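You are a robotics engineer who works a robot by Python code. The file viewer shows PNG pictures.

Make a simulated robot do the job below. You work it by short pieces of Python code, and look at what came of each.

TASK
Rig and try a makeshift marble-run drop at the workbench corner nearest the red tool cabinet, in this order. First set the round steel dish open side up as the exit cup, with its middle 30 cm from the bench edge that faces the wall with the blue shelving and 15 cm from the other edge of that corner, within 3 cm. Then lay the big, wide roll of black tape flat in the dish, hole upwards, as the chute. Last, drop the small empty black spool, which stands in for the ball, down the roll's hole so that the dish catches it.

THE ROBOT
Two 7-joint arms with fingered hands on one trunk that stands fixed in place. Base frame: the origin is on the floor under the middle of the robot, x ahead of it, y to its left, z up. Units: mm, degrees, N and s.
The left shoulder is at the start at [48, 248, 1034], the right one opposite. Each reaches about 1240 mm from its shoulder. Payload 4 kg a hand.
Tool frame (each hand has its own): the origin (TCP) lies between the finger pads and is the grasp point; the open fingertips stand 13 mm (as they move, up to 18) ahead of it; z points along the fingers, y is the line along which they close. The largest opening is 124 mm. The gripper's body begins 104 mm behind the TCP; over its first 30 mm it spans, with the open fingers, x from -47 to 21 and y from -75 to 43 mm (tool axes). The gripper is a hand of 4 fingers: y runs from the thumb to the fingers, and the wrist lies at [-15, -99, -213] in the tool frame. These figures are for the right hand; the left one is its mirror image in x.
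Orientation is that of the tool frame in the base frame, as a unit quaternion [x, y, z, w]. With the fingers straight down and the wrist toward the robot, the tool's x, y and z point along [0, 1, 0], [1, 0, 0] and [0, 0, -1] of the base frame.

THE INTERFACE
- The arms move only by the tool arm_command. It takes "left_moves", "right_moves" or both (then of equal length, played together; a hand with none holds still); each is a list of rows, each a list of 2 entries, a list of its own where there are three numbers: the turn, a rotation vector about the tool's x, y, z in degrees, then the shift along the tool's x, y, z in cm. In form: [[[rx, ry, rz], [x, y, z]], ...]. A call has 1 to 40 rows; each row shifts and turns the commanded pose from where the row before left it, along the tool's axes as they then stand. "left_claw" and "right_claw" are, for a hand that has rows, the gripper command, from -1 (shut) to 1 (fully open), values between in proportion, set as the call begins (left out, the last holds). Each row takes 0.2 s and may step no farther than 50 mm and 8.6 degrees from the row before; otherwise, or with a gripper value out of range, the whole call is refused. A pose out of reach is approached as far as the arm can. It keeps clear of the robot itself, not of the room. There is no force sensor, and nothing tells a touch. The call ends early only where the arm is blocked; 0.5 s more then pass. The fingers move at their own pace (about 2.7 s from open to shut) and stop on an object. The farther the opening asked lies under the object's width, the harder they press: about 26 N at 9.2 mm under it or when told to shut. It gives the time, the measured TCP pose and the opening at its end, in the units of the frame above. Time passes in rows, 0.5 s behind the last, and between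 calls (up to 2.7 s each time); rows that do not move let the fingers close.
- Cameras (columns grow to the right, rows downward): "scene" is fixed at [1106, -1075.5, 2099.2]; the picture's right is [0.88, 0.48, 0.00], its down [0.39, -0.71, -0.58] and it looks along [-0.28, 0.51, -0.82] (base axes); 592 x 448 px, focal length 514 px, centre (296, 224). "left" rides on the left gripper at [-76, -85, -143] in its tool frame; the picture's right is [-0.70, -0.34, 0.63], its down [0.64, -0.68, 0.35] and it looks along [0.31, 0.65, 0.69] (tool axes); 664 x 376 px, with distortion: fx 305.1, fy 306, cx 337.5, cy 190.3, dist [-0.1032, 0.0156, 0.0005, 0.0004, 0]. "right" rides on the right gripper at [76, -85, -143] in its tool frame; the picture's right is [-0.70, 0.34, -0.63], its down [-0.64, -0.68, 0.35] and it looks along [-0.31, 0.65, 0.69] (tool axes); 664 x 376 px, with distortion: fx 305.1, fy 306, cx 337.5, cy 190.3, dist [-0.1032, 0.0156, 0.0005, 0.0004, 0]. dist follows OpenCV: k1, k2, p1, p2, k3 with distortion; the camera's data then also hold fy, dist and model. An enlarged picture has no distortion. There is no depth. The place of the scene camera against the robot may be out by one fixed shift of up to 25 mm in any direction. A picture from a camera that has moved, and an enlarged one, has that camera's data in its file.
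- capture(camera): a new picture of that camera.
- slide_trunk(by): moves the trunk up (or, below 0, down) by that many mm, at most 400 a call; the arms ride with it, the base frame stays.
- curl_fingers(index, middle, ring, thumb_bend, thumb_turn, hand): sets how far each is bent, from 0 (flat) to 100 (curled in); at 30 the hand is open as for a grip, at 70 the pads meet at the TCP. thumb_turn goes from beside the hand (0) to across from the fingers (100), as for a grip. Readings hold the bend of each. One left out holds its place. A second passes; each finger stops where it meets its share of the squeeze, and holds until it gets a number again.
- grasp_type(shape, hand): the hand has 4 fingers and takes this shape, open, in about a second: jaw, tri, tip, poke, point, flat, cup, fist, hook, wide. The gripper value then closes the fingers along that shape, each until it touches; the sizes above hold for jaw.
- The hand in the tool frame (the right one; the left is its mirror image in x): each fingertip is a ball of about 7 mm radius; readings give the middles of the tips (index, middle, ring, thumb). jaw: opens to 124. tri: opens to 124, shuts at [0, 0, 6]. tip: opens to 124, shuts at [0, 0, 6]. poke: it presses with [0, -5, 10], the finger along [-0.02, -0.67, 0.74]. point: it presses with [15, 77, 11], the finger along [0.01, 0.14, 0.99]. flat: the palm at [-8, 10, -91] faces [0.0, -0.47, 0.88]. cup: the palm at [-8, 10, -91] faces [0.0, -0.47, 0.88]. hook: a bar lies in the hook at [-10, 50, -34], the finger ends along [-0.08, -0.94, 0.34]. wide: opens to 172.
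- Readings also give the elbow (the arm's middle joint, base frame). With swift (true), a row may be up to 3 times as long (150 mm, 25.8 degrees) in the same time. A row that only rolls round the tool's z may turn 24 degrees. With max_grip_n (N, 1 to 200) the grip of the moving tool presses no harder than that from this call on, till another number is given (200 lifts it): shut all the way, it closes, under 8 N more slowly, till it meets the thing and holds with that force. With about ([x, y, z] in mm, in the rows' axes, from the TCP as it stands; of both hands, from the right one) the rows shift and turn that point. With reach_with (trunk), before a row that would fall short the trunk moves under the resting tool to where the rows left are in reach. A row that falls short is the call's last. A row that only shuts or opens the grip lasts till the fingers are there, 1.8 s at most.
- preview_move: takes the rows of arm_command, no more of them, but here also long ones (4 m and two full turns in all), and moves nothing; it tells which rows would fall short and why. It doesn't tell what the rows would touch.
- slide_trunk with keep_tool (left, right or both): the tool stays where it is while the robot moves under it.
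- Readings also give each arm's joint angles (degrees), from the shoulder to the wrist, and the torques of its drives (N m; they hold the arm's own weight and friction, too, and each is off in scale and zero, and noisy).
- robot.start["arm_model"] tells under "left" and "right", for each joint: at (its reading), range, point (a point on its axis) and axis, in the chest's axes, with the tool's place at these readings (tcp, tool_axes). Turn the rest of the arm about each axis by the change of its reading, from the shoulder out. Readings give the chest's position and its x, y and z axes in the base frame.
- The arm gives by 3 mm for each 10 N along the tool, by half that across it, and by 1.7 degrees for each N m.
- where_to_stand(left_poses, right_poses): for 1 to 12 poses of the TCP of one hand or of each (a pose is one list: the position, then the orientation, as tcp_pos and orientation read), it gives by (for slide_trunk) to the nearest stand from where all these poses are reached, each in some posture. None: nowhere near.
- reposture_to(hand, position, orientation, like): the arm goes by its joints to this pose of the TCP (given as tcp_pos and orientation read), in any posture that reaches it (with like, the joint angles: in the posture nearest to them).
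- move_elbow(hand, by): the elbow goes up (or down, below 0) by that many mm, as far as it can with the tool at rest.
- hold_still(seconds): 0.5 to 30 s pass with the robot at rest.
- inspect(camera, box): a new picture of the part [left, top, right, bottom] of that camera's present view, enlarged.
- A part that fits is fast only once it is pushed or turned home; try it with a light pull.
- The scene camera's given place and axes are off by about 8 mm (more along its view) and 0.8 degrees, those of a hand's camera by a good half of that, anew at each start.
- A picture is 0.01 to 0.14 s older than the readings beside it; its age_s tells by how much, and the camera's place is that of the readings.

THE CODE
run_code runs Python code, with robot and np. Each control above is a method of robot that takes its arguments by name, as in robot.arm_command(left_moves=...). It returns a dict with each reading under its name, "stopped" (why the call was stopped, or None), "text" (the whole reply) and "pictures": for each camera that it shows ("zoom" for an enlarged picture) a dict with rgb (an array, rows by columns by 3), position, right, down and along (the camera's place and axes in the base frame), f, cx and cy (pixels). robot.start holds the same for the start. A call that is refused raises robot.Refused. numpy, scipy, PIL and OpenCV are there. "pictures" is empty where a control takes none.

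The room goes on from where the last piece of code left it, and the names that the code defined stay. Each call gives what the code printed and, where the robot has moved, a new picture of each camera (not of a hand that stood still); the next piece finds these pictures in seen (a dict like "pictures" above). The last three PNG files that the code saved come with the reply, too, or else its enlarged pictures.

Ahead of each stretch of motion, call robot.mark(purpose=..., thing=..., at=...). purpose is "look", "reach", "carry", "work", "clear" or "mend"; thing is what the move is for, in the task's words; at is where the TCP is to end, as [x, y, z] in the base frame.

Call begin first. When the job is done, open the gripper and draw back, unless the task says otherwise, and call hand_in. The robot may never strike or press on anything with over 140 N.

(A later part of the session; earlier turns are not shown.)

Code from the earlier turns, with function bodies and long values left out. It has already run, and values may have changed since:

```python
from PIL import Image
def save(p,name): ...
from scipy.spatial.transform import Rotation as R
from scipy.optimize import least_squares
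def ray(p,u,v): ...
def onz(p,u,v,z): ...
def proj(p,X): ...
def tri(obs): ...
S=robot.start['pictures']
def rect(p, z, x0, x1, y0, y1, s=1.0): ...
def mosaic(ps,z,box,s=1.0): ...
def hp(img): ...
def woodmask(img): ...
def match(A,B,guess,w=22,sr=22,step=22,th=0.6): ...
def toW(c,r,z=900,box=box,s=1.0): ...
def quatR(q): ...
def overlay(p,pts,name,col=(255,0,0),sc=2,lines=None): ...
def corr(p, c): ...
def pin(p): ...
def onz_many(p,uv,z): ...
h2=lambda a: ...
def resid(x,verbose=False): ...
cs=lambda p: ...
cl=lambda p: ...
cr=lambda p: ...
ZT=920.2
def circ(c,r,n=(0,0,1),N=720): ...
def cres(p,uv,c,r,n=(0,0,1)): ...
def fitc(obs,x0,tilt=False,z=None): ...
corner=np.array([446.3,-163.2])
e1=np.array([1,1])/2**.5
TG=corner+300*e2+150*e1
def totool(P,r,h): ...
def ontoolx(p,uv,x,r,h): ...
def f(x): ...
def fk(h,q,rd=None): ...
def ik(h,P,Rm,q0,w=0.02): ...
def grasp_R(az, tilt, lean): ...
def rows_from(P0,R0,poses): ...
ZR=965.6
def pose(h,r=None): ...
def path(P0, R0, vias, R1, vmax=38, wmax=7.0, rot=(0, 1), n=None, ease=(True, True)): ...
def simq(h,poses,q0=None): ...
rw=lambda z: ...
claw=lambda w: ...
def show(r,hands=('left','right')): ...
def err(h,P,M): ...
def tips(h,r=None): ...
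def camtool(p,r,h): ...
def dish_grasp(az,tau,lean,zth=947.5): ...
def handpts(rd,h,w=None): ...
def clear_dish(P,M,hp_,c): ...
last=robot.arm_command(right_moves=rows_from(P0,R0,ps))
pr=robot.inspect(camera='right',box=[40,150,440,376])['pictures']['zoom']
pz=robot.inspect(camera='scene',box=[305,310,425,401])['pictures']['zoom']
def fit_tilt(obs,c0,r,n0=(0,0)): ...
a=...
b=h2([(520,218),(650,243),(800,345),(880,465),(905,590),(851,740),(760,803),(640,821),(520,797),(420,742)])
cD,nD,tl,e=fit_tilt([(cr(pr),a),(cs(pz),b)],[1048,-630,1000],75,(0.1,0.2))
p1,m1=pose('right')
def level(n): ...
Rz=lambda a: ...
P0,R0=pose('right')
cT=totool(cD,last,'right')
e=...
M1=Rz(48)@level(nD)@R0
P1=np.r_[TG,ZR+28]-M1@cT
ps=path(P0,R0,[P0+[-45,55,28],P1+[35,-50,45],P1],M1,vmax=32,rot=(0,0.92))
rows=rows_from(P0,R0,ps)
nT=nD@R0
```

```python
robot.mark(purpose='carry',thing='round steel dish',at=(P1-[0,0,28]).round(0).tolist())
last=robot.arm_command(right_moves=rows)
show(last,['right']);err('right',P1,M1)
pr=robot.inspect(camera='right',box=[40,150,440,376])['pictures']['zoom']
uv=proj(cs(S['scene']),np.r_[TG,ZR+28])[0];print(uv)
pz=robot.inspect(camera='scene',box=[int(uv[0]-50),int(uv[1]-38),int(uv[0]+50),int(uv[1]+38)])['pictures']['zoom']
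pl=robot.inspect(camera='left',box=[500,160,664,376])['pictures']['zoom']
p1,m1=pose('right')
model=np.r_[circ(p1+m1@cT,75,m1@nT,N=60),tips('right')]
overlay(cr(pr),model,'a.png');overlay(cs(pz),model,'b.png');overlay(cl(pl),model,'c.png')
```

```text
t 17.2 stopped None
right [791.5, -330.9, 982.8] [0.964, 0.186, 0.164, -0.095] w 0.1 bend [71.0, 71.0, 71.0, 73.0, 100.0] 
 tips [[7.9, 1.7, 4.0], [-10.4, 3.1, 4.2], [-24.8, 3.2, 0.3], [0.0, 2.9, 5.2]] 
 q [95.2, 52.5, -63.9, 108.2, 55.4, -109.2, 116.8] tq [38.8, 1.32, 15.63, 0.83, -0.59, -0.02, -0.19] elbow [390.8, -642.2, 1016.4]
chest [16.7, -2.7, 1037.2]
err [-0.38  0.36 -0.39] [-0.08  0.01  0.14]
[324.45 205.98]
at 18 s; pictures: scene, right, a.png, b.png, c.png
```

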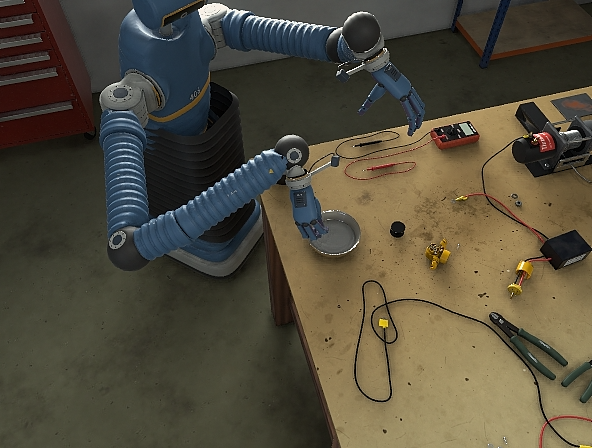

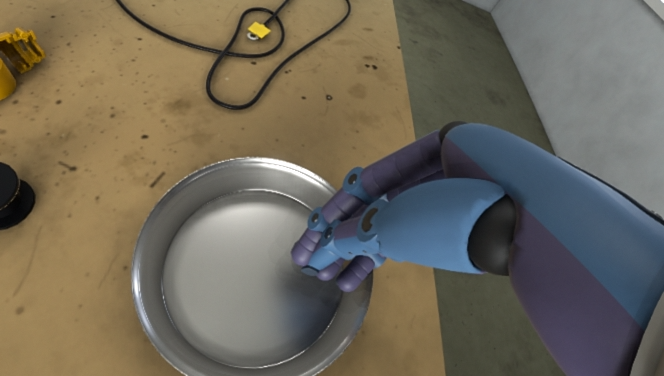

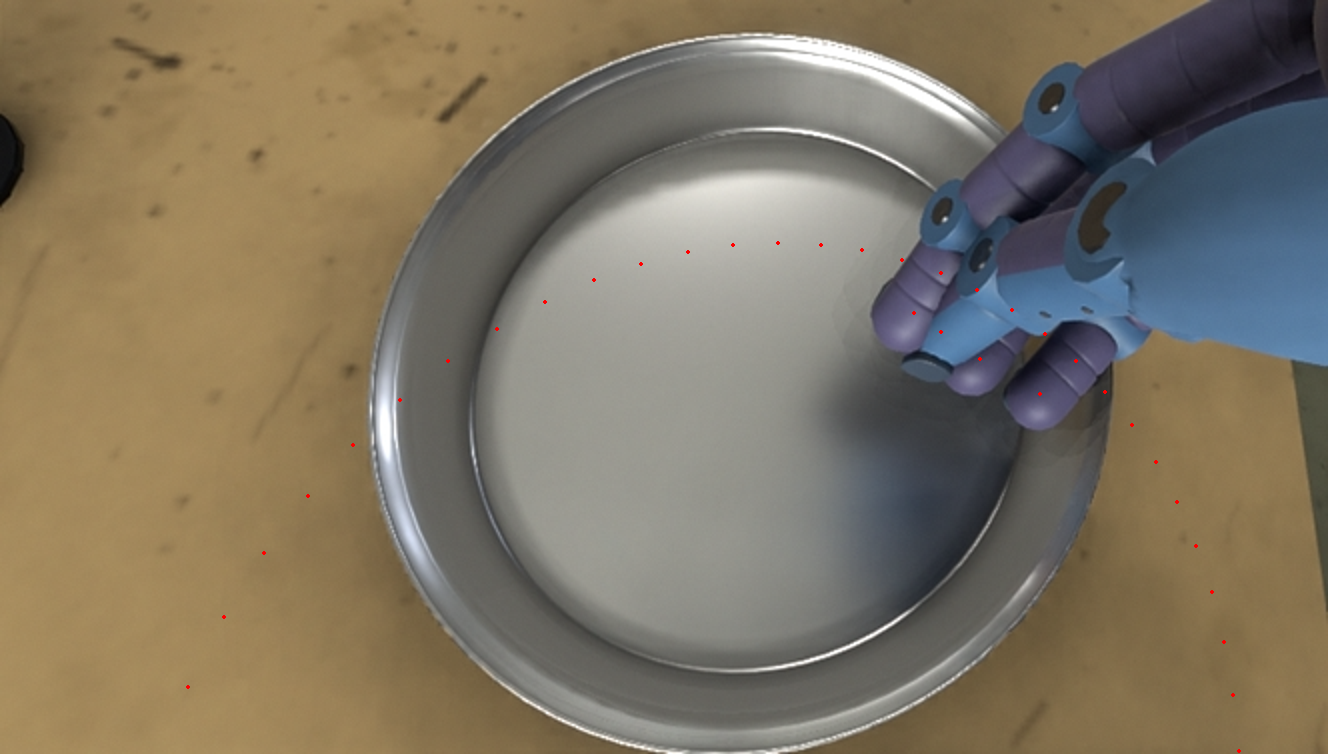

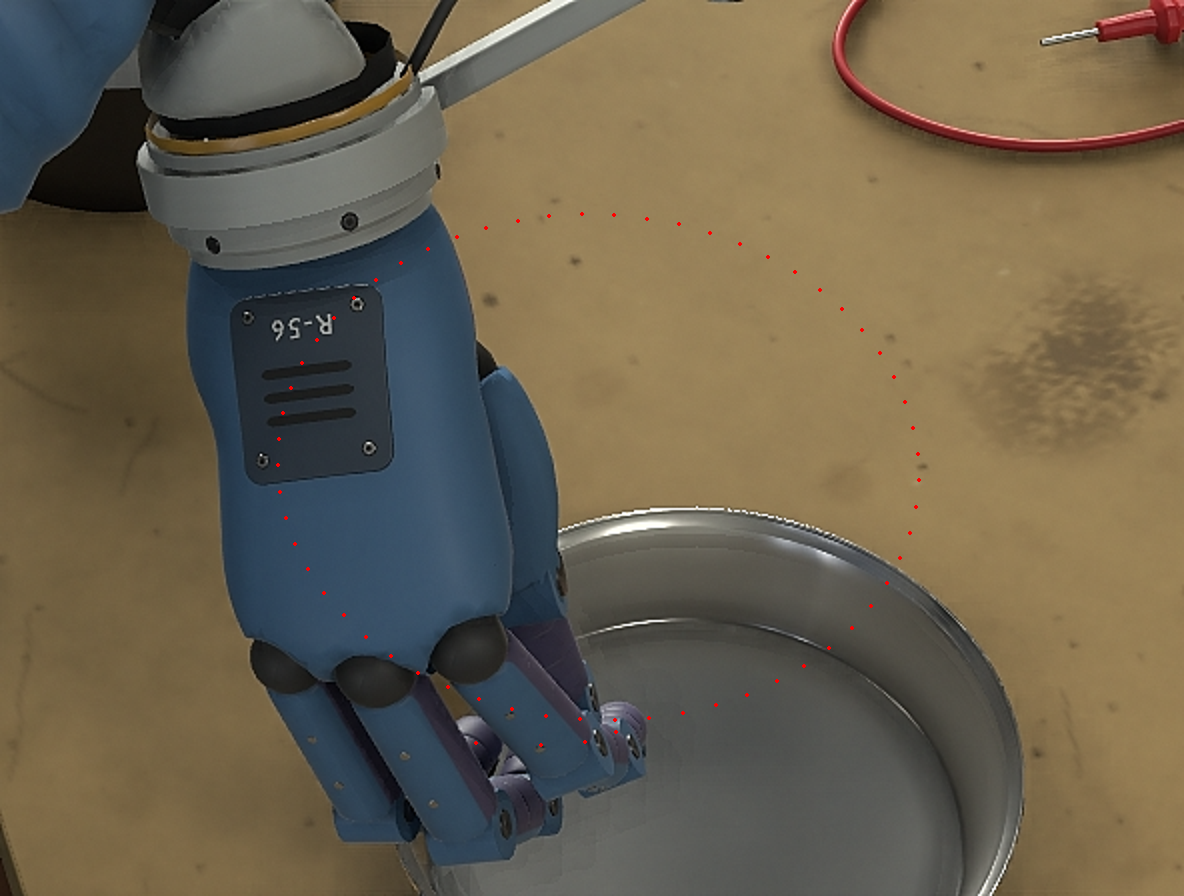

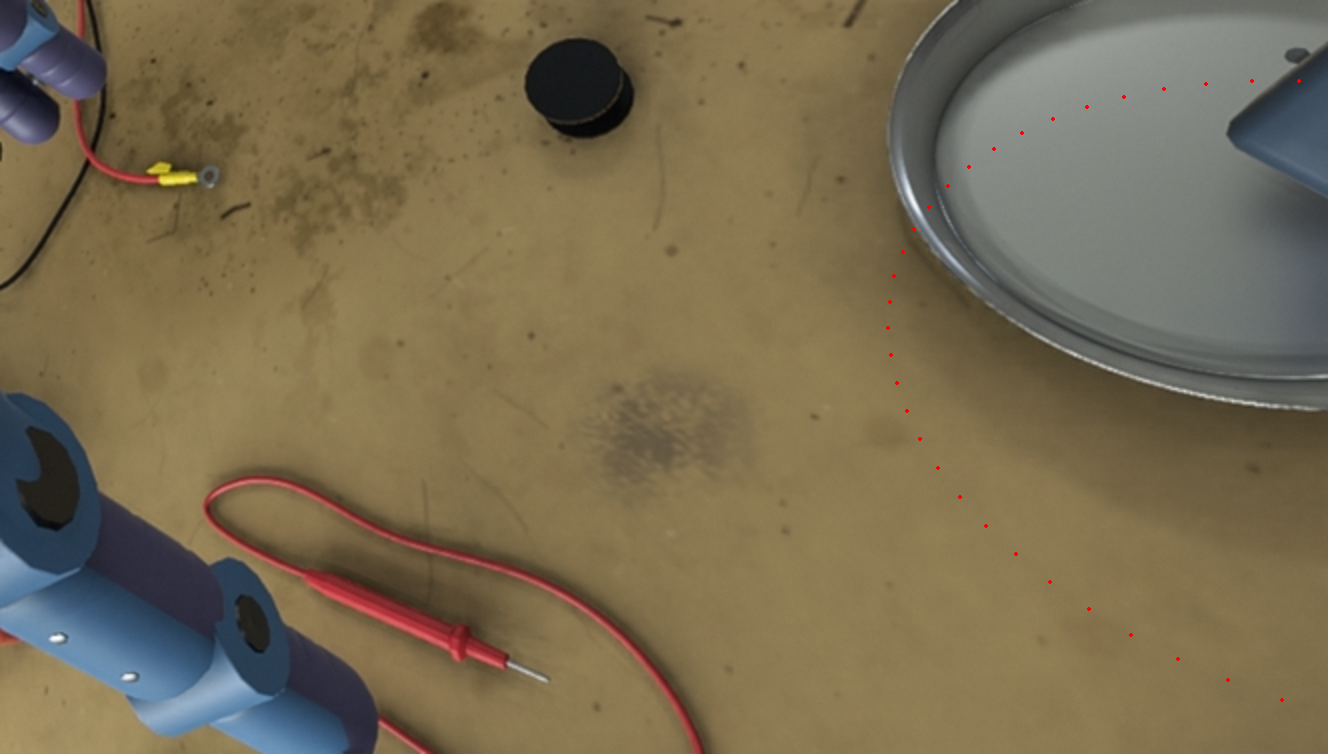

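```python
pr=robot.inspect(camera='right',box=[100,140,440,376])['pictures']['zoom']
pz=robot.inspect(camera='scene',box=[290,198,380,266])['pictures']['zoom']
overlay(pr,None,'a.png');overlay(pz,None,'b.png')
SZ2=[robot.inspect(camera='scene',box=[l,t,l+116,t+88])['pictures']['zoom'] for l in (230,340,450) for t in (110,195,280,360)]
box=(430,1330,-850,250)
Image.fromarray(mosaic([cs(seen['scene'])]+[cs(p) for p in SZ2],ZT,box)).save('ms2.png')
```

```text
at 26 s; pictures: a.png, b.png, ms2.png
```

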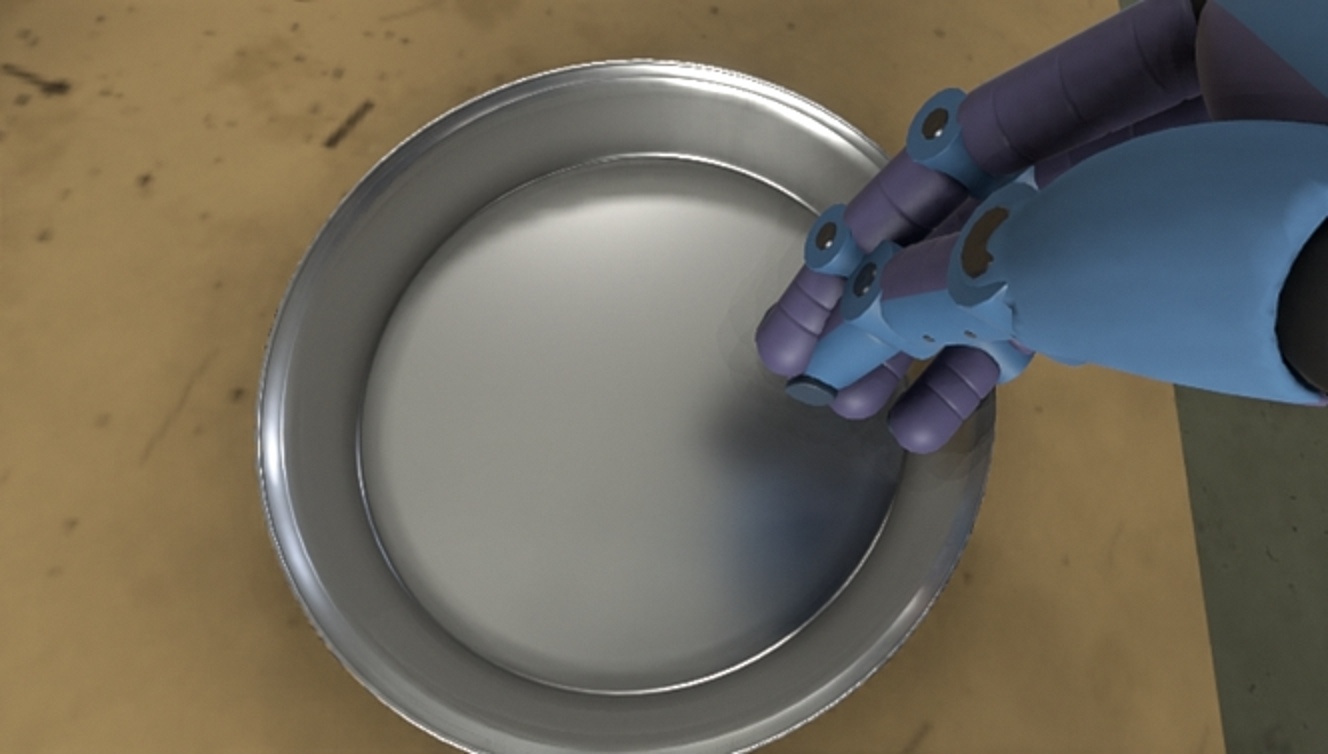

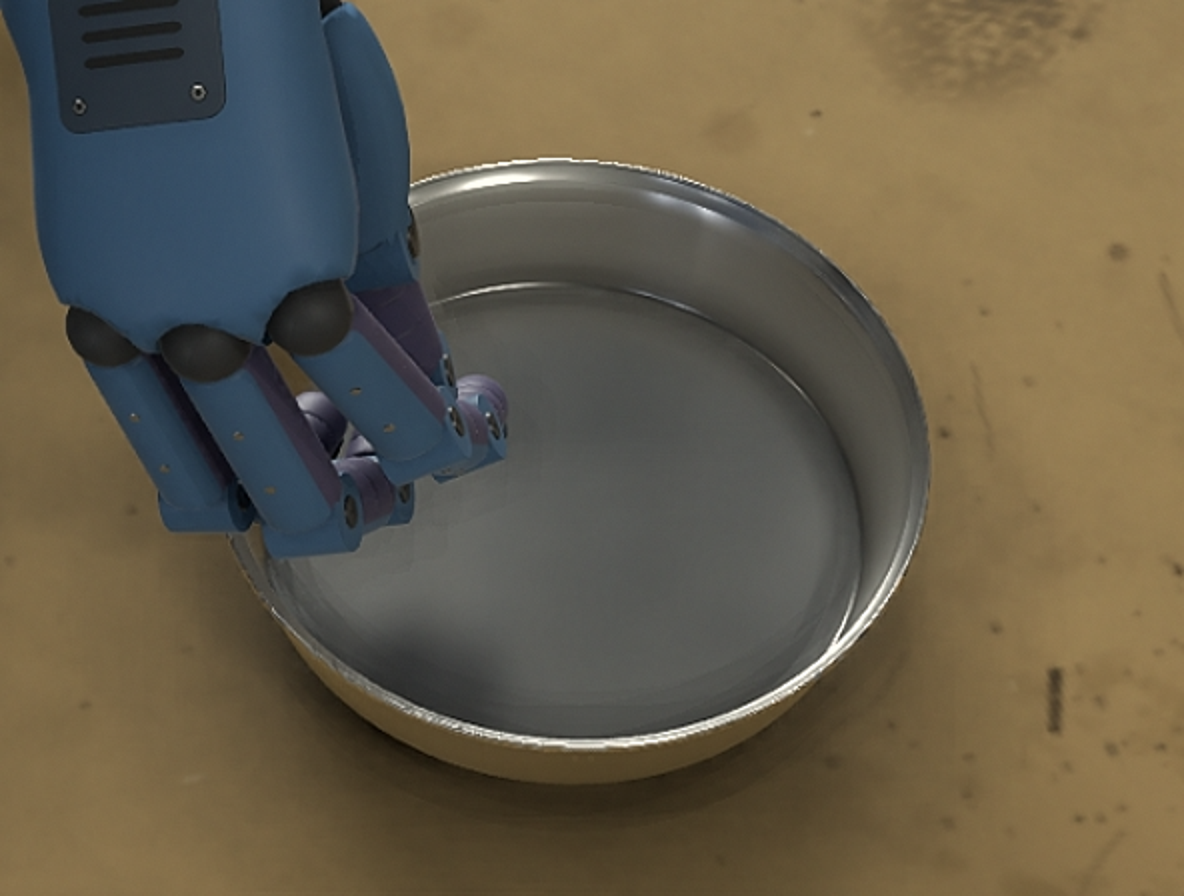

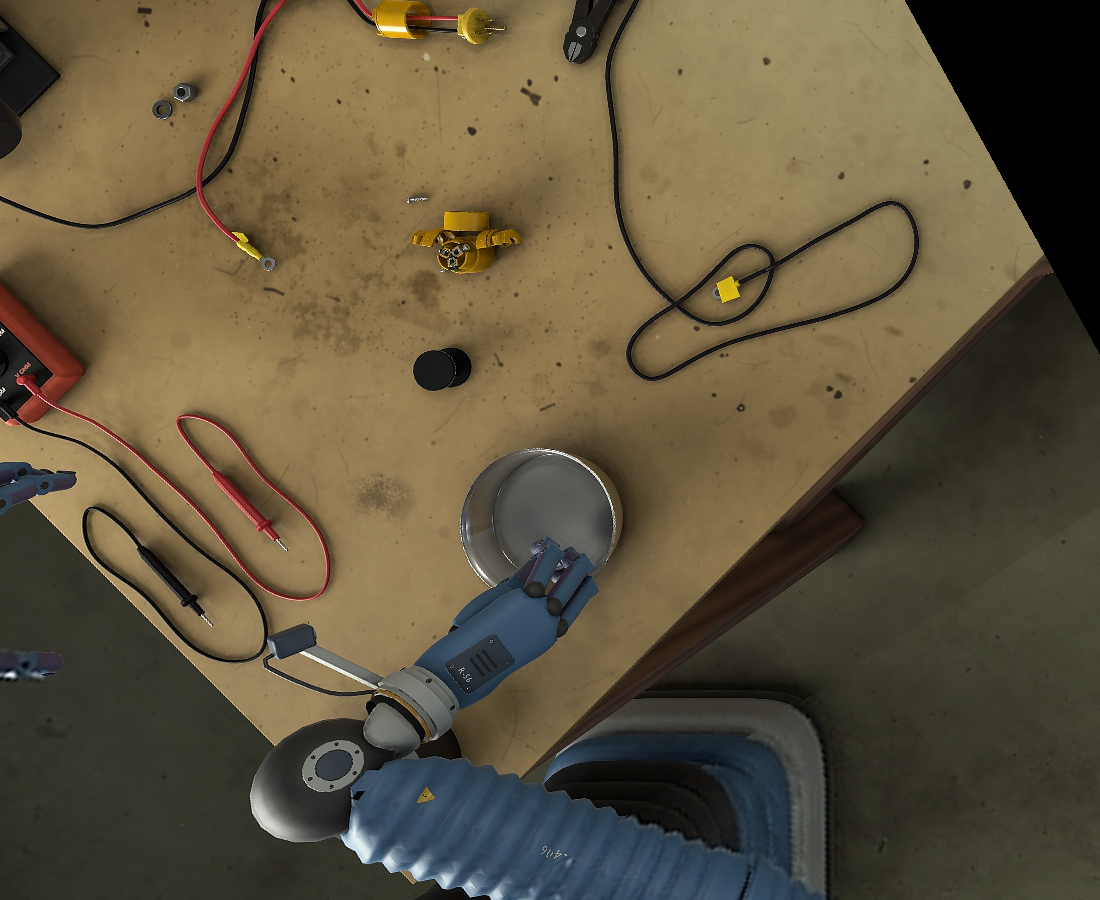

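```python
a=h2([(650,58),(500,90),(370,172),(290,285),(257,430),(280,560),(360,680),(470,752),(800,95),(888,157),(996,420),(960,565),(870,675),(737,752)])
b=h2([(550,158),(412,182),(700,184),(830,262),(905,360),(931,470),(895,590),(800,690),(600,751),(450,730),(300,645),(228,540)])
cD,nD,tl,e=fit_tilt([(cr(pr),a),(cs(pz),b)],[815,-320,965],75);print(cD,nD,tl,e)
print(fitc([(cs(pz),b)],[815,-320,965,75],z=965.6),fitc([(cr(pr),a)],[815,-320,965,75],z=965.6))
print('to go',TG-cD[:2],np.linalg.norm(TG-cD[:2]));print(tips('right'))
```

```text
[ 815.89 -313.69  960.46] [-0.01 -0.01  1.  ] 0.4635508394291755 0.4381971989382523
(array([ 816.82, -317.35,  965.6 ,   74.81]), np.float64(0.21745543814491128)) (array([ 815.4 , -312.18,  965.6 ,   73.09]), np.float64(0.34803557703587396))
to go [-51.39  44.43] 67.931750194036
[[ 800.21 -328.89  981.66]
 [ 784.77 -336.11  974.87]
 [ 771.08 -341.87  973.41]
 [ 794.09 -332.28  977.62]]
at 26 s; pictures: none, as the robot has not moved
```

```python
DC=cD[:2].copy();ZR=960.5
rw=lambda z:63.5+(z-931)*np.tan(np.radians(17.5))
prof=np.array([[r,931.5] for r in np.linspace(0,63.5,60)]+[[rw(z),z] for z in np.linspace(931,958,40)]+[[73.5,960],[75,960.5]])
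P0,R0=pose('right');ring=tips('right')[2]-P0
d=np.r_[(TG-DC)/np.linalg.norm(TG-DC),0]
zc=944.;rc=rw(zc)-7.3
Pa=np.r_[DC,zc]+d*rc-ring;Pb=np.r_[TG,zc]+d*rc-ring
print(P0,Pa,Pb)
ps1=path(P0,R0,[Pa-d*52+[0,0,8]+[-8,-10,0],Pa-d*30,Pa-d*4],R0,vmax=17,ease=(True,False))
ps2=path(*ps1[-1],[Pb],R0,vmax=11,ease=(False,True))
ps=ps1+ps2
hp_=handpts(last,'right')
for P,M in ps1: c=clear_dish(P,M,hp_,DC);print(P.round(0),c.round(0))
rows=rows_from(P0,R0,ps);print(len(rows));simq('right',ps)
print(robot.preview_move(right_moves=rows)['text'])
```

```text
[ 791.5 -330.9  982.8] [ 790.69 -263.29  953.39] [ 739.3  -218.86  953.39]
[ 794. -329.  981.] [41. 46. 43. 33. 30. 28. 19. 18. 18. 37. 41. 40.]
[ 802. -321.  974.] [35. 40. 45. 28. 33. 33. 27. 24. 22. 31. 39. 45.]
[ 810. -308.  966.] [27. 31. 36. 20. 25. 29. 18. 23. 28. 23. 31. 39.]
[ 811. -293.  959.] [19. 24. 29. 13. 17. 22. 11. 16. 21. 15. 24. 32.]
[ 805. -278.  955.] [15. 20. 25.  8. 13. 18.  7. 12. 16. 11. 19. 28.]
[ 794. -266.  953.] [11. 19. 23.  7. 12. 17.  4. 10. 15. 10. 18. 26.]
15
0 [ 794. -329.  981.] [  96.   53.  -66.  108.   56. -108.  118.] 0.0 elb [ 399. -645. 1015.]
3 [ 811. -293.  959.] [  99.   50.  -72.  107.   57. -106.  122.] 0.0 elb [ 419. -626. 1027.]
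6 [ 786. -259.  953.] [ 102.   49.  -77.  110.   60. -106.  127.] 0.0 elb [ 424. -621. 1045.]
9 [ 764. -240.  953.] [ 106.   49.  -81.  113.   63. -106.  132.] 0.0 elb [ 423. -620. 1067.]
12 [ 744. -223.  953.] [ 110.   49.  -86.  116.   65. -105.  136.] 0.0 elb [ 423. -617. 1089.]
14 [ 739. -219.  953.] [ 112.   48.  -88.  116.   67. -104.  137.] 0.0 elb [ 421. -617. 1102.]
every row is in reach
right fingertips at the last pose, as now bent (base frame): [[748.0, -216.0, 952.0], [733.0, -224.0, 946.0], [719.0, -230.0, 944.0], [741.0, -220.0, 948.0]]
at 28 s; pictures: scene
```

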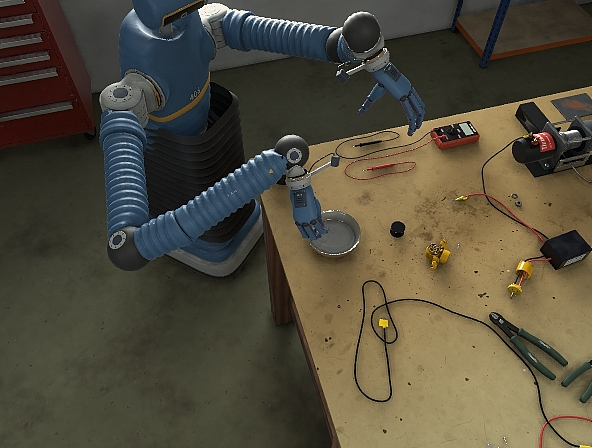

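```python
ps1=path(P0,R0,[P0+[7,16,-17],Pa-d*24,Pa-d*4],R0,vmax=17,ease=(True,False))
ps2=path(*ps1[-1],[Pb],R0,vmax=11,ease=(False,True))
ps=ps1+ps2
print([round(float(clear_dish(P,M,hp_,DC).min()),1) for P,M in ps1])
assert min(clear_dish(P,M,hp_,DC).min() for P,M in ps1)>2
robot.mark(purpose='mend',thing='round steel dish',at=Pb.round(0).tolist())
last=robot.arm_command(right_moves=rows_from(P0,R0,ps))
show(last,['right']);err('right',Pb,R0)
pr=robot.inspect(camera='right',box=[100,60,440,330])['pictures']['zoom']
pz=robot.inspect(camera='scene',box=[278,182,368,250])['pictures']['zoom']
model=np.r_[circ([*TG,ZR],75,N=60),tips('right')]
overlay(cr(pr),model,'a.png');overlay(cs(pz),model,'b.png')
```

```text
[17.1, 18.0, 18.2, 12.2, 7.6, 3.8]
t 32.0 stopped None
right [740.4, -219.2, 954.7] [0.964, 0.187, 0.163, -0.095] w 0.1 bend [71.0, 71.0, 70.0, 74.0, 100.0] 
 tips [[7.9, 1.7, 4.0], [-10.4, 3.1, 4.2], [-26.6, 5.0, 1.4], [-1.0, 3.0, 5.2]] 
 q [108.6, 48.3, -84.5, 116.2, 64.3, -106.0, 136.2] tq [38.09, -3.78, 15.41, -1.23, 0.09, -0.26, -0.1] elbow [415.4, -611.5, 1091.5]
chest [16.4, -2.3, 1042.7]
err [ 1.1  -0.34  1.31] [ 0.04 -0.12 -0.1 ]
at 33 s; pictures: scene, right, a.png, b.png
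```

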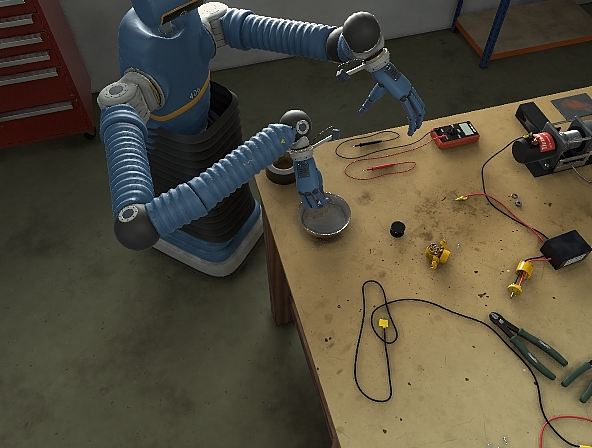

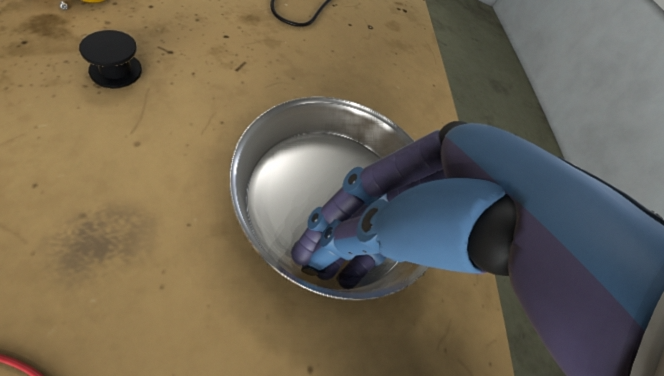

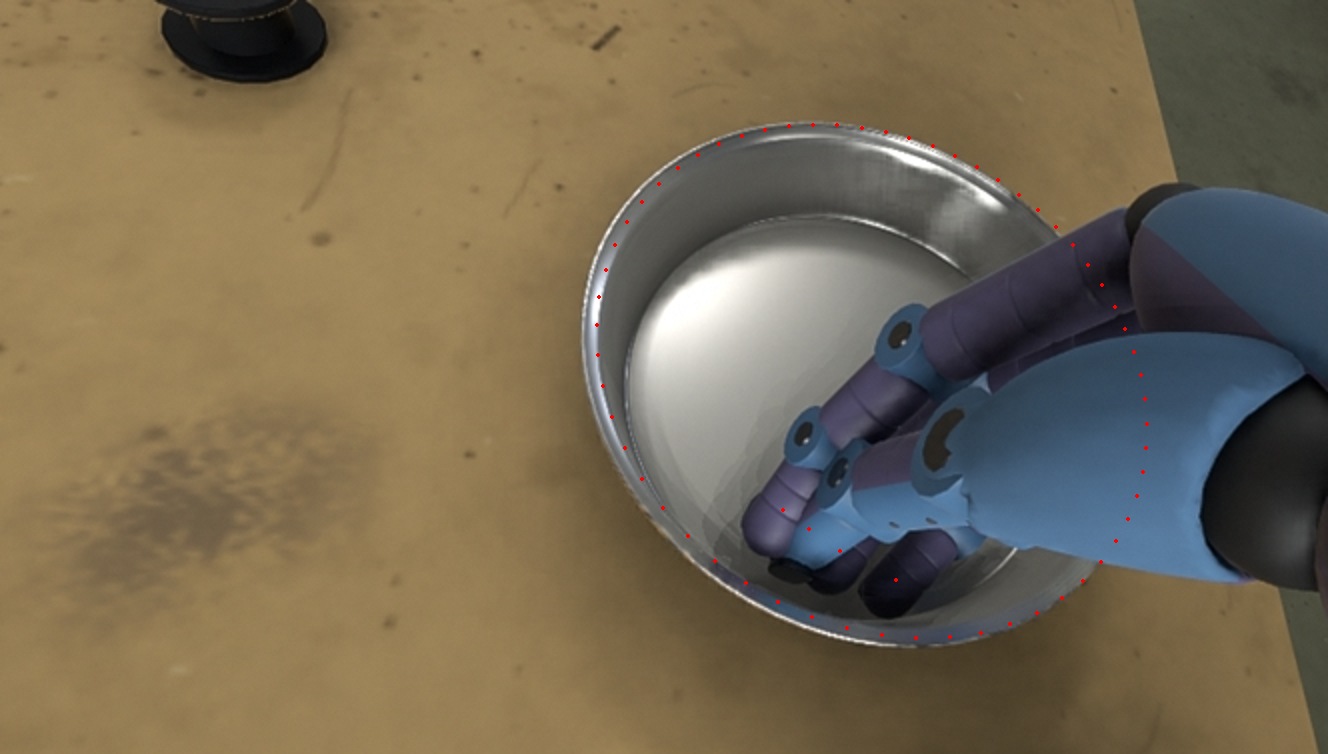

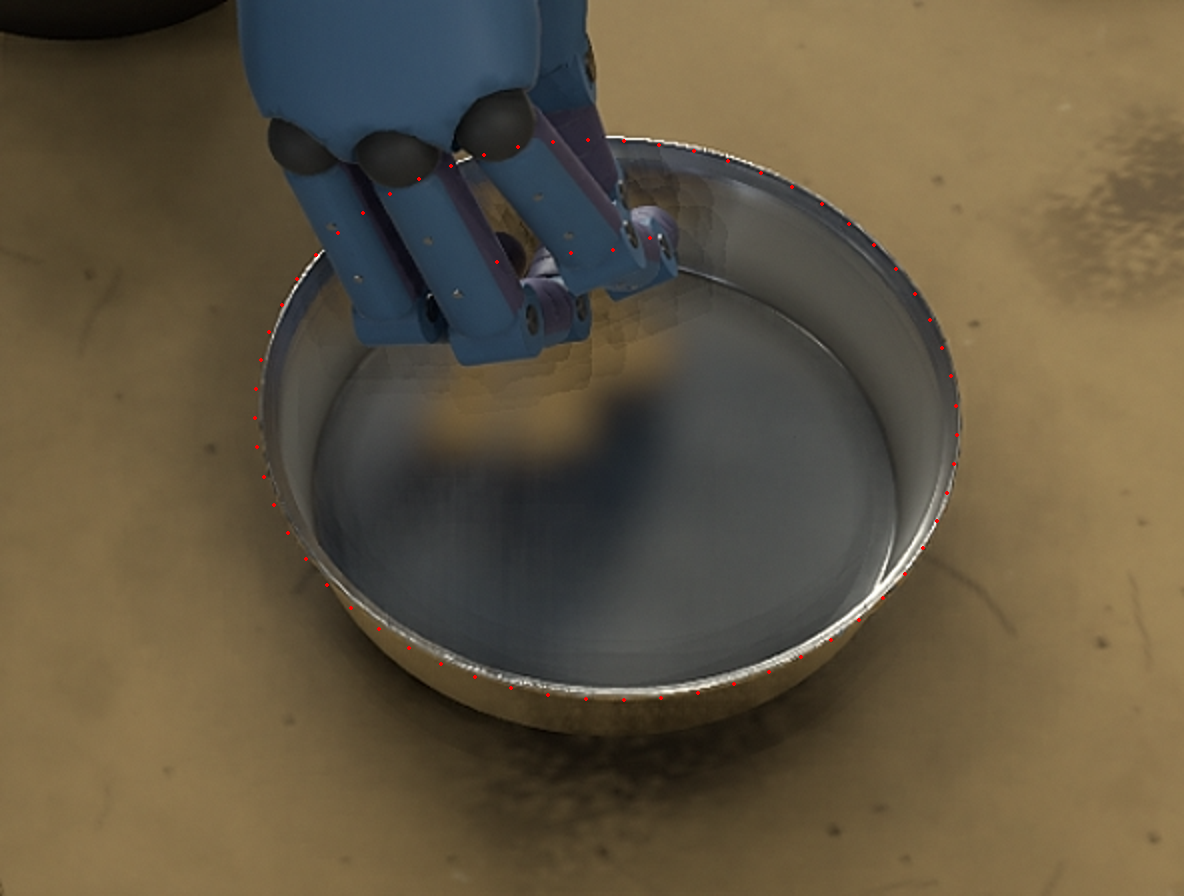

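```python
RC=np.array([568.0,-153.6]);RTOP=967.6
def roll_grasp(az,tau,lean,c=RC,top=RTOP,depth=16):
    M=grasp_R(az,tau,lean);u=np.array([np.cos(np.radians(az)),np.sin(np.radians(az)),0])
    t=np.array([-u[1],u[0],0])
    # midpoint of index and middle tips at the contact opening
    f=M@np.array([0.5,17.5,5]);th=M@np.array([0,-17.5,6.5])
    mid=(f+th)/2
    P=np.r_[c,0]+u*(47.7-mid@u)+t*(-2.0-mid@t);P[2]=top-depth-f[2]
    return P,M,u
ql=np.array(last['left_joint angles'])
for az in (0,-20,-35,-50,-65):
    P,M,u=roll_grasp(az,-24,-8);q,e=ik('left',P,M,ql)
    P2=P+np.r_[TG-RC,11.5];q2,e2=ik('left',P2,M,q)
    print(az,q.round(0),round(e,1),fk('left',q)[2][[3,5]].round(0).tolist(),'|',q2.round(0),round(e2,1),fk('left',q2)[2][[3,5]].round(0).tolist())
P,M,u=roll_grasp(-35,-24,-8)
for w in (20,42):
  for nme,t in (('ix',[-8,7+w/2,5]),('mid',[9,7+w/2,5]),('ring',[25,7.5+w/2,0]),('th',[0,-7.5-w/2,6.5]),('j2',[0,4-w/2,-15])):
    x=P+M@np.array(t);print(w,nme,x,'r',np.linalg.norm(x[:2]-RC).round(1))
```

```text
0 [  91.   13.  -73.  125.   26. -110.   89.] 0.0 [[565.0, 331.0, 957.0], [438.0, -111.0, 1100.0]] | [ 96.   3. -76.  92.  26. -88.  81.] 0.0 [[577.0, 238.0, 997.0], [634.0, -226.0, 1111.0]]
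-20 [ 82.  16. -64. 127.  28. -94.  70.] 0.0 [[545.0, 354.0, 886.0], [460.0, -69.0, 1100.0]] | [ 88.   5. -66.  93.  29. -74.  61.] 0.0 [[568.0, 254.0, 932.0], [657.0, -184.0, 1111.0]]
-35 [ 78.  17. -59. 126.  35. -82.  56.] 0.0 [[530.0, 366.0, 851.0], [486.0, -44.0, 1100.0]] | [ 84.   5. -61.  92.  38. -65.  44.] 0.0 [[562.0, 258.0, 904.0], [682.0, -159.0, 1111.0]]
-50 [ 74.  17. -54. 123.  47. -73.  40.] 0.0 [[519.0, 370.0, 826.0], [517.0, -26.0, 1100.0]] | [ 82.   4. -57.  89.  52. -60.  24.] 0.0 [[557.0, 254.0, 886.0], [714.0, -142.0, 1111.0]]
-65 [ 71.  15. -50. 120.  61. -70.  22.] 0.0 [[510.0, 356.0, 799.0], [552.0, -17.0, 1100.0]] | [ 80.   2. -52.  84.  67. -61.   3.] 0.0 [[552.0, 235.0, 870.0], [748.0, -133.0, 1111.0]]
20 ix [ 613.39 -197.67  952.48] r 63.3
20 mid [ 623.84 -184.43  950.32] r 63.8
20 ring [ 632.79 -170.51  953.01] r 67.0
20 th [ 592.86 -173.88  936.07] r 32.1
20 j2 [ 596.09 -172.49  960.2 ] r 33.9
42 ix [ 621.62 -203.44  956.95] r 73.2
42 mid [ 632.07 -190.2   954.79] r 73.8
42 ring [ 641.02 -176.27  957.48] r 76.5
42 th [ 584.63 -168.12  931.6 ] r 22.1
42 j2 [ 587.86 -166.73  955.72] r 23.8
at 33 s; pictures: none, as the robot has not moved
```

```python
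P0,R0=pose('right')
P1=np.array([665,-490,1090.])
ps=path(P0,R0,[P0+[14,-20,22],P0+[12,-45,95],P1+[25,110,5],P1],R0,vmax=38)
print([np.round(P).tolist() for P,M in ps[:5]])
rows=rows_from(P0,R0,ps);t=robot.preview_move(right_moves=rows)['text'];print(t)
assert 'every row is in reach' in t
robot.mark(purpose='clear',thing='round steel dish',at=P1.tolist())
last=robot.arm_command(right_moves=rows,right_claw=1)
show(last)
pz=robot.inspect(camera='scene',box=[278,182,368,250])['pictures']['zoom']
overlay(cs(pz),circ([*TG,ZR],75,N=60),'b.png')
# plan for the left hand
PRg,MR,uR=roll_grasp(-20,-24,-8)
P0,R0=pose('left');PRE=PRg+[0,0,62]
ps=path(P0,R0,[np.array([720,-135,1160.]),PRE+[5,0,60],PRE],MR,vmax=34,rot=(0,0.85))
rows=rows_from(P0,R0,ps);print(len(rows),PRg);simq('left',ps)
print(robot.preview_move(left_moves=rows_from(P0,R0,ps+[(PRg,MR),(PRg+[0,0,70],MR),(PRg+np.r_[TG-RC,70],MR),(PRg+np.r_[TG-RC,11],MR)]))['text'])
```

```text
[[744.0, -225.0, 961.0], [750.0, -240.0, 984.0], [748.0, -260.0, 1014.0], [739.0, -284.0, 1040.0], [726.0, -312.0, 1060.0]]
every row is in reach
right fingertips at the last pose, as now bent (base frame): [[672.0, -487.0, 1087.0], [657.0, -495.0, 1081.0], [643.0, -503.0, 1078.0], [665.0, -491.0, 1083.0]]
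t 37.9 stopped None
left [845.7, -104.0, 1208.7] [0.707, 0.707, 0.0, -0.001] w 123.5 bend [30.0, 30.0, 30.0, 30.0, 98.0] 
 tips [[-8.2, 69.2, 5.3], [8.9, 68.7, 5.5], [26.4, 70.0, -1.1], [0.3, -69.1, 1.2]] 
 q [108.1, 2.9, -50.8, 69.9, 46.9, -109.0, 48.8] tq [71.79, 0.3, 10.18, 1.31, -0.34, 0.23, 0.09] elbow [562.1, 247.5, 1125.8]
right [663.6, -487.8, 1088.1] [0.964, 0.186, 0.165, -0.095] w 123.4 bend [30.0, 30.0, 30.0, 30.0, 98.0] 
 tips [[7.9, 69.0, 5.6], [-9.6, 68.5, 5.0], [-26.1, 69.7, -0.1], [0.1, -68.9, 1.2]] 
 q [117.9, 73.8, -77.5, 115.3, 70.9, -105.4, 107.9] tq [26.31, -10.28, 14.4, -2.06, -0.48, -0.05, -0.03] elbow [215.8, -738.2, 1096.7]
chest [14.3, -3.7, 1039.8]
13 [ 610.14 -170.48  949.07]
0 [ 838. -106. 1206.] [ 109.    4.  -52.   71.   49. -109.   50.] 0.0 elb [ 567.  249. 1122.]
3 [ 762. -126. 1169.] [ 105.   10.  -56.   91.   53. -104.   60.] 0.0 elb [ 568.  305. 1092.]
6 [ 687. -148. 1118.] [102.  15. -60. 109.  50. -96.  67.] 0.0 elb [ 564.  350. 1057.]
9 [ 624. -167. 1050.] [ 98.  18. -65. 122.  41. -91.  74.] 0.0 elb [ 559.  372. 1017.]
12 [ 610. -170. 1011.] [ 97.  19. -69. 125.  39. -90.  77.] 0.0 elb [ 558.  377. 1007.]
every row is in reach
left fingertips at the last pose, as now bent (base frame): [[864.0, -315.0, 987.0], [871.0, -299.0, 985.0], [876.0, -283.0, 987.0], [747.0, -263.0, 933.0]]
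at 38 s; pictures: scene, right, b.png
```

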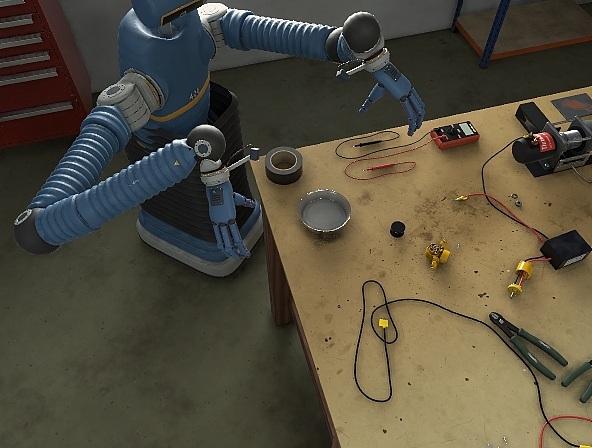

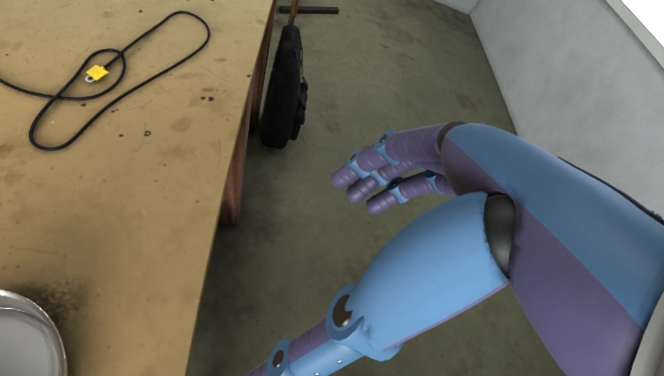

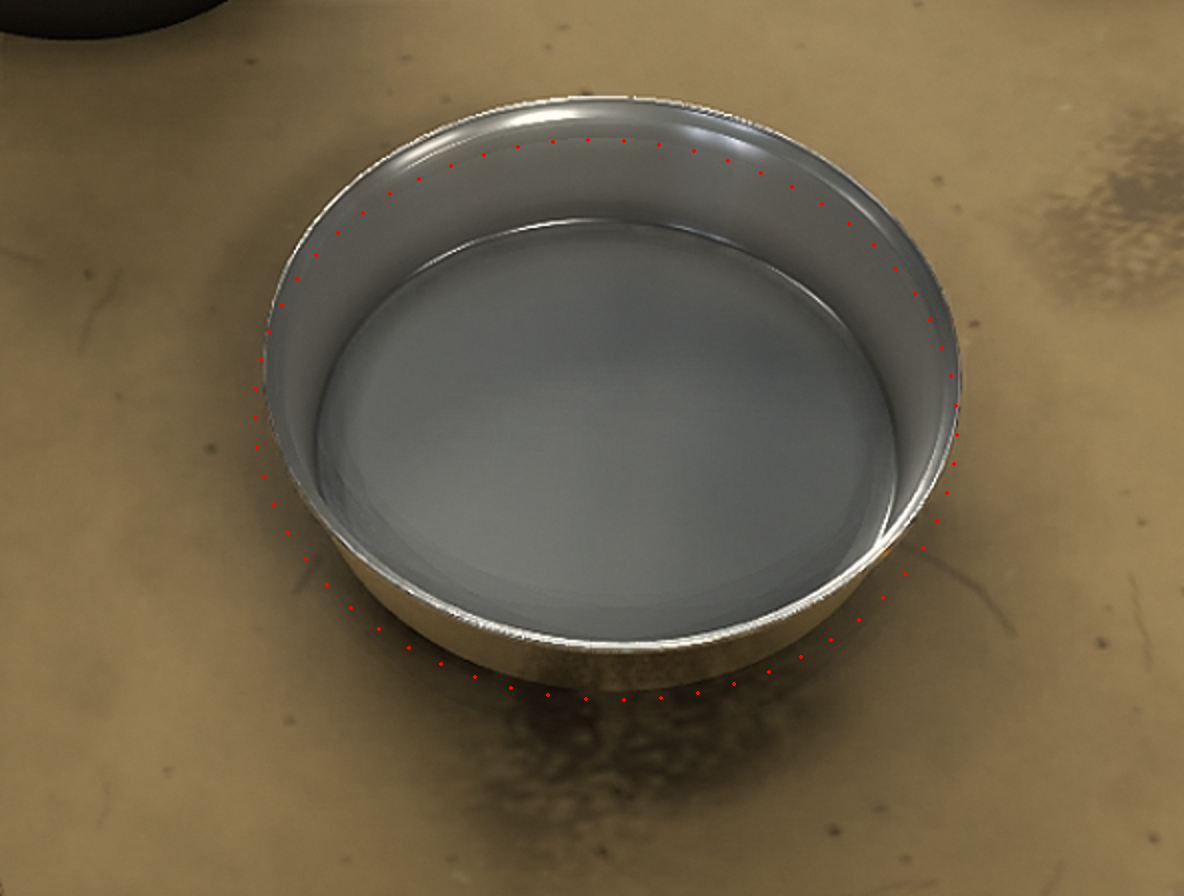

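```python
b=h2([(610,95),(450,122),(330,205),(263,370),(300,490),(400,595),(620,654),(800,612),(915,515),(961,385),(900,222),(780,132)])
x,e=fitc([(cs(pz),b)],[760,-260,960,75],z=ZR);print(x,e)
DC=x[:2].copy();print('from shelf edge',(DC-corner)@e2,'from other edge',(DC-corner)@e1,'off',np.linalg.norm(DC-TG))
t3=robot.inspect(camera='scene',box=[255,140,315,190])['pictures']['zoom']
overlay(cs(t3),np.r_[circ([*RC,RTOP],57.5,N=60),circ([*RC,RTOP],38,N=40)],'t.png')
```

```text
[ 759.88 -257.52  960.5    75.17] 0.41868166576856447
Traceback (most recent call last):
  File "code34", line 4, in <module>
    DC=x[:2].copy();print('from shelf edge',(DC-corner)@e2,'from other edge',(DC-corner)@e1,'off',np.linalg.norm(DC-TG))
                                            ~~~~~~~~~~~^~~
ValueError: matmul: Input operand 1 does not have enough dimensions (has 0, gufunc core with signature (n?,k),(k,m?)->(n?,m?) requires 1)
at 38 s; pictures: none, as the robot has not moved
```

```python
EA=np.array([1,1])/2**.5;EB=np.array([1,-1])/2**.5
DC=x[:2].copy();print('from shelf edge',(DC-corner)@EB,'from other edge',(DC-corner)@EA,'off',np.linalg.norm(DC-TG))
t3=robot.inspect(camera='scene',box=[255,140,315,190])['pictures']['zoom']
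overlay(cs(t3),np.r_[circ([*RC,RTOP],57.5,N=60),circ([*RC,RTOP],38,N=40)],'t.png')
print('right cam',seen['right']['position'])
```

```text
from shelf edge 288.4300751000008 from other edge 155.04567597814614 off 12.622282213136394
right cam [ 656.8 -421.2 1258.3]
at 38 s; pictures: t.png
```

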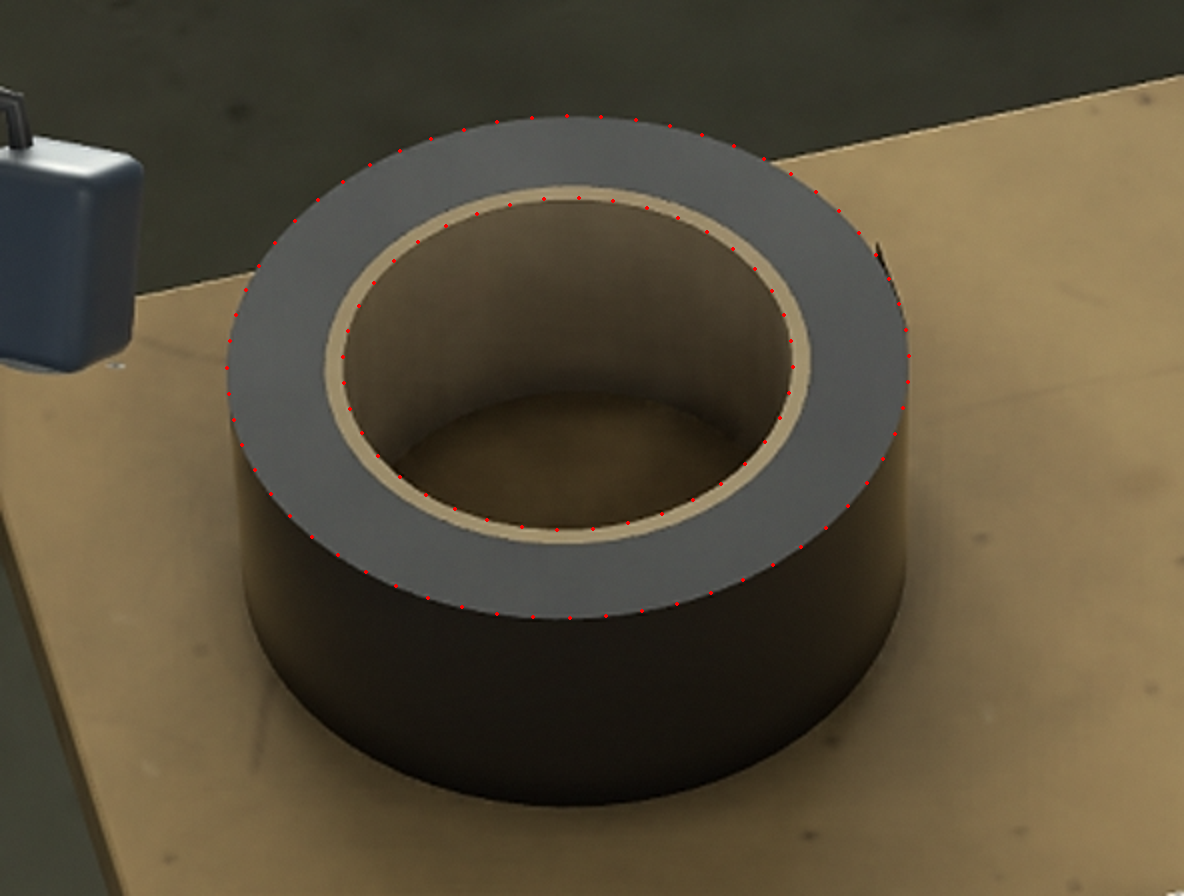

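```python
P0,R0=pose('left');PRE=PRg+[0,0,55]
ps=path(P0,R0,[np.array([720,-135,1160.]),PRE+[5,0,60],PRE],MR,vmax=32,rot=(0,0.85))
rows=rows_from(P0,R0,ps)
robot.mark(purpose='reach',thing='big roll of black tape',at=PRg.round(0).tolist())
last=robot.arm_command(left_moves=rows,left_claw=claw(42))
show(last,['left']);err('left',PRE,MR);print(tips('left'))
pl=robot.inspect(camera='left',box=[230,150,630,376])['pictures']['zoom']
pz=robot.inspect(camera='scene',box=[245,120,335,188])['pictures']['zoom']
model=np.r_[circ([*RC,RTOP],57.5,N=60),circ([*RC,RTOP],38,N=40),tips('left')]
overlay(cl(pl),model,'a.png');overlay(cs(pz),model,'b.png')
```

```text
t 41.7 stopped None
left [608.5, -168.4, 1005.4] [0.808, 0.547, 0.063, 0.209] w 43.3 bend [56.0, 56.0, 56.0, 56.0, 100.0] 
 tips [[-7.6, 28.3, 4.5], [8.9, 27.8, 5.3], [24.9, 28.7, -0.2], [-0.3, -29.2, 7.3]] 
 q [97.3, 19.1, -70.6, 125.1, 38.2, -88.8, 78.6] tq [58.02, -0.2, 12.68, -2.38, -0.53, 0.17, 0.17] elbow [550.5, 385.8, 1017.7]
chest [15.0, -2.3, 1039.5]
err [-1.64  2.08  1.33] [ 0.01 -0.03  0.1 ]
[[ 631.27 -185.42 1013.81]
 [ 637.6  -170.45 1010.78]
 [ 642.85 -154.69 1014.1 ]
 [ 585.75 -161.47  986.96]]
at 42 s; pictures: scene, left, a.png, b.png
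```

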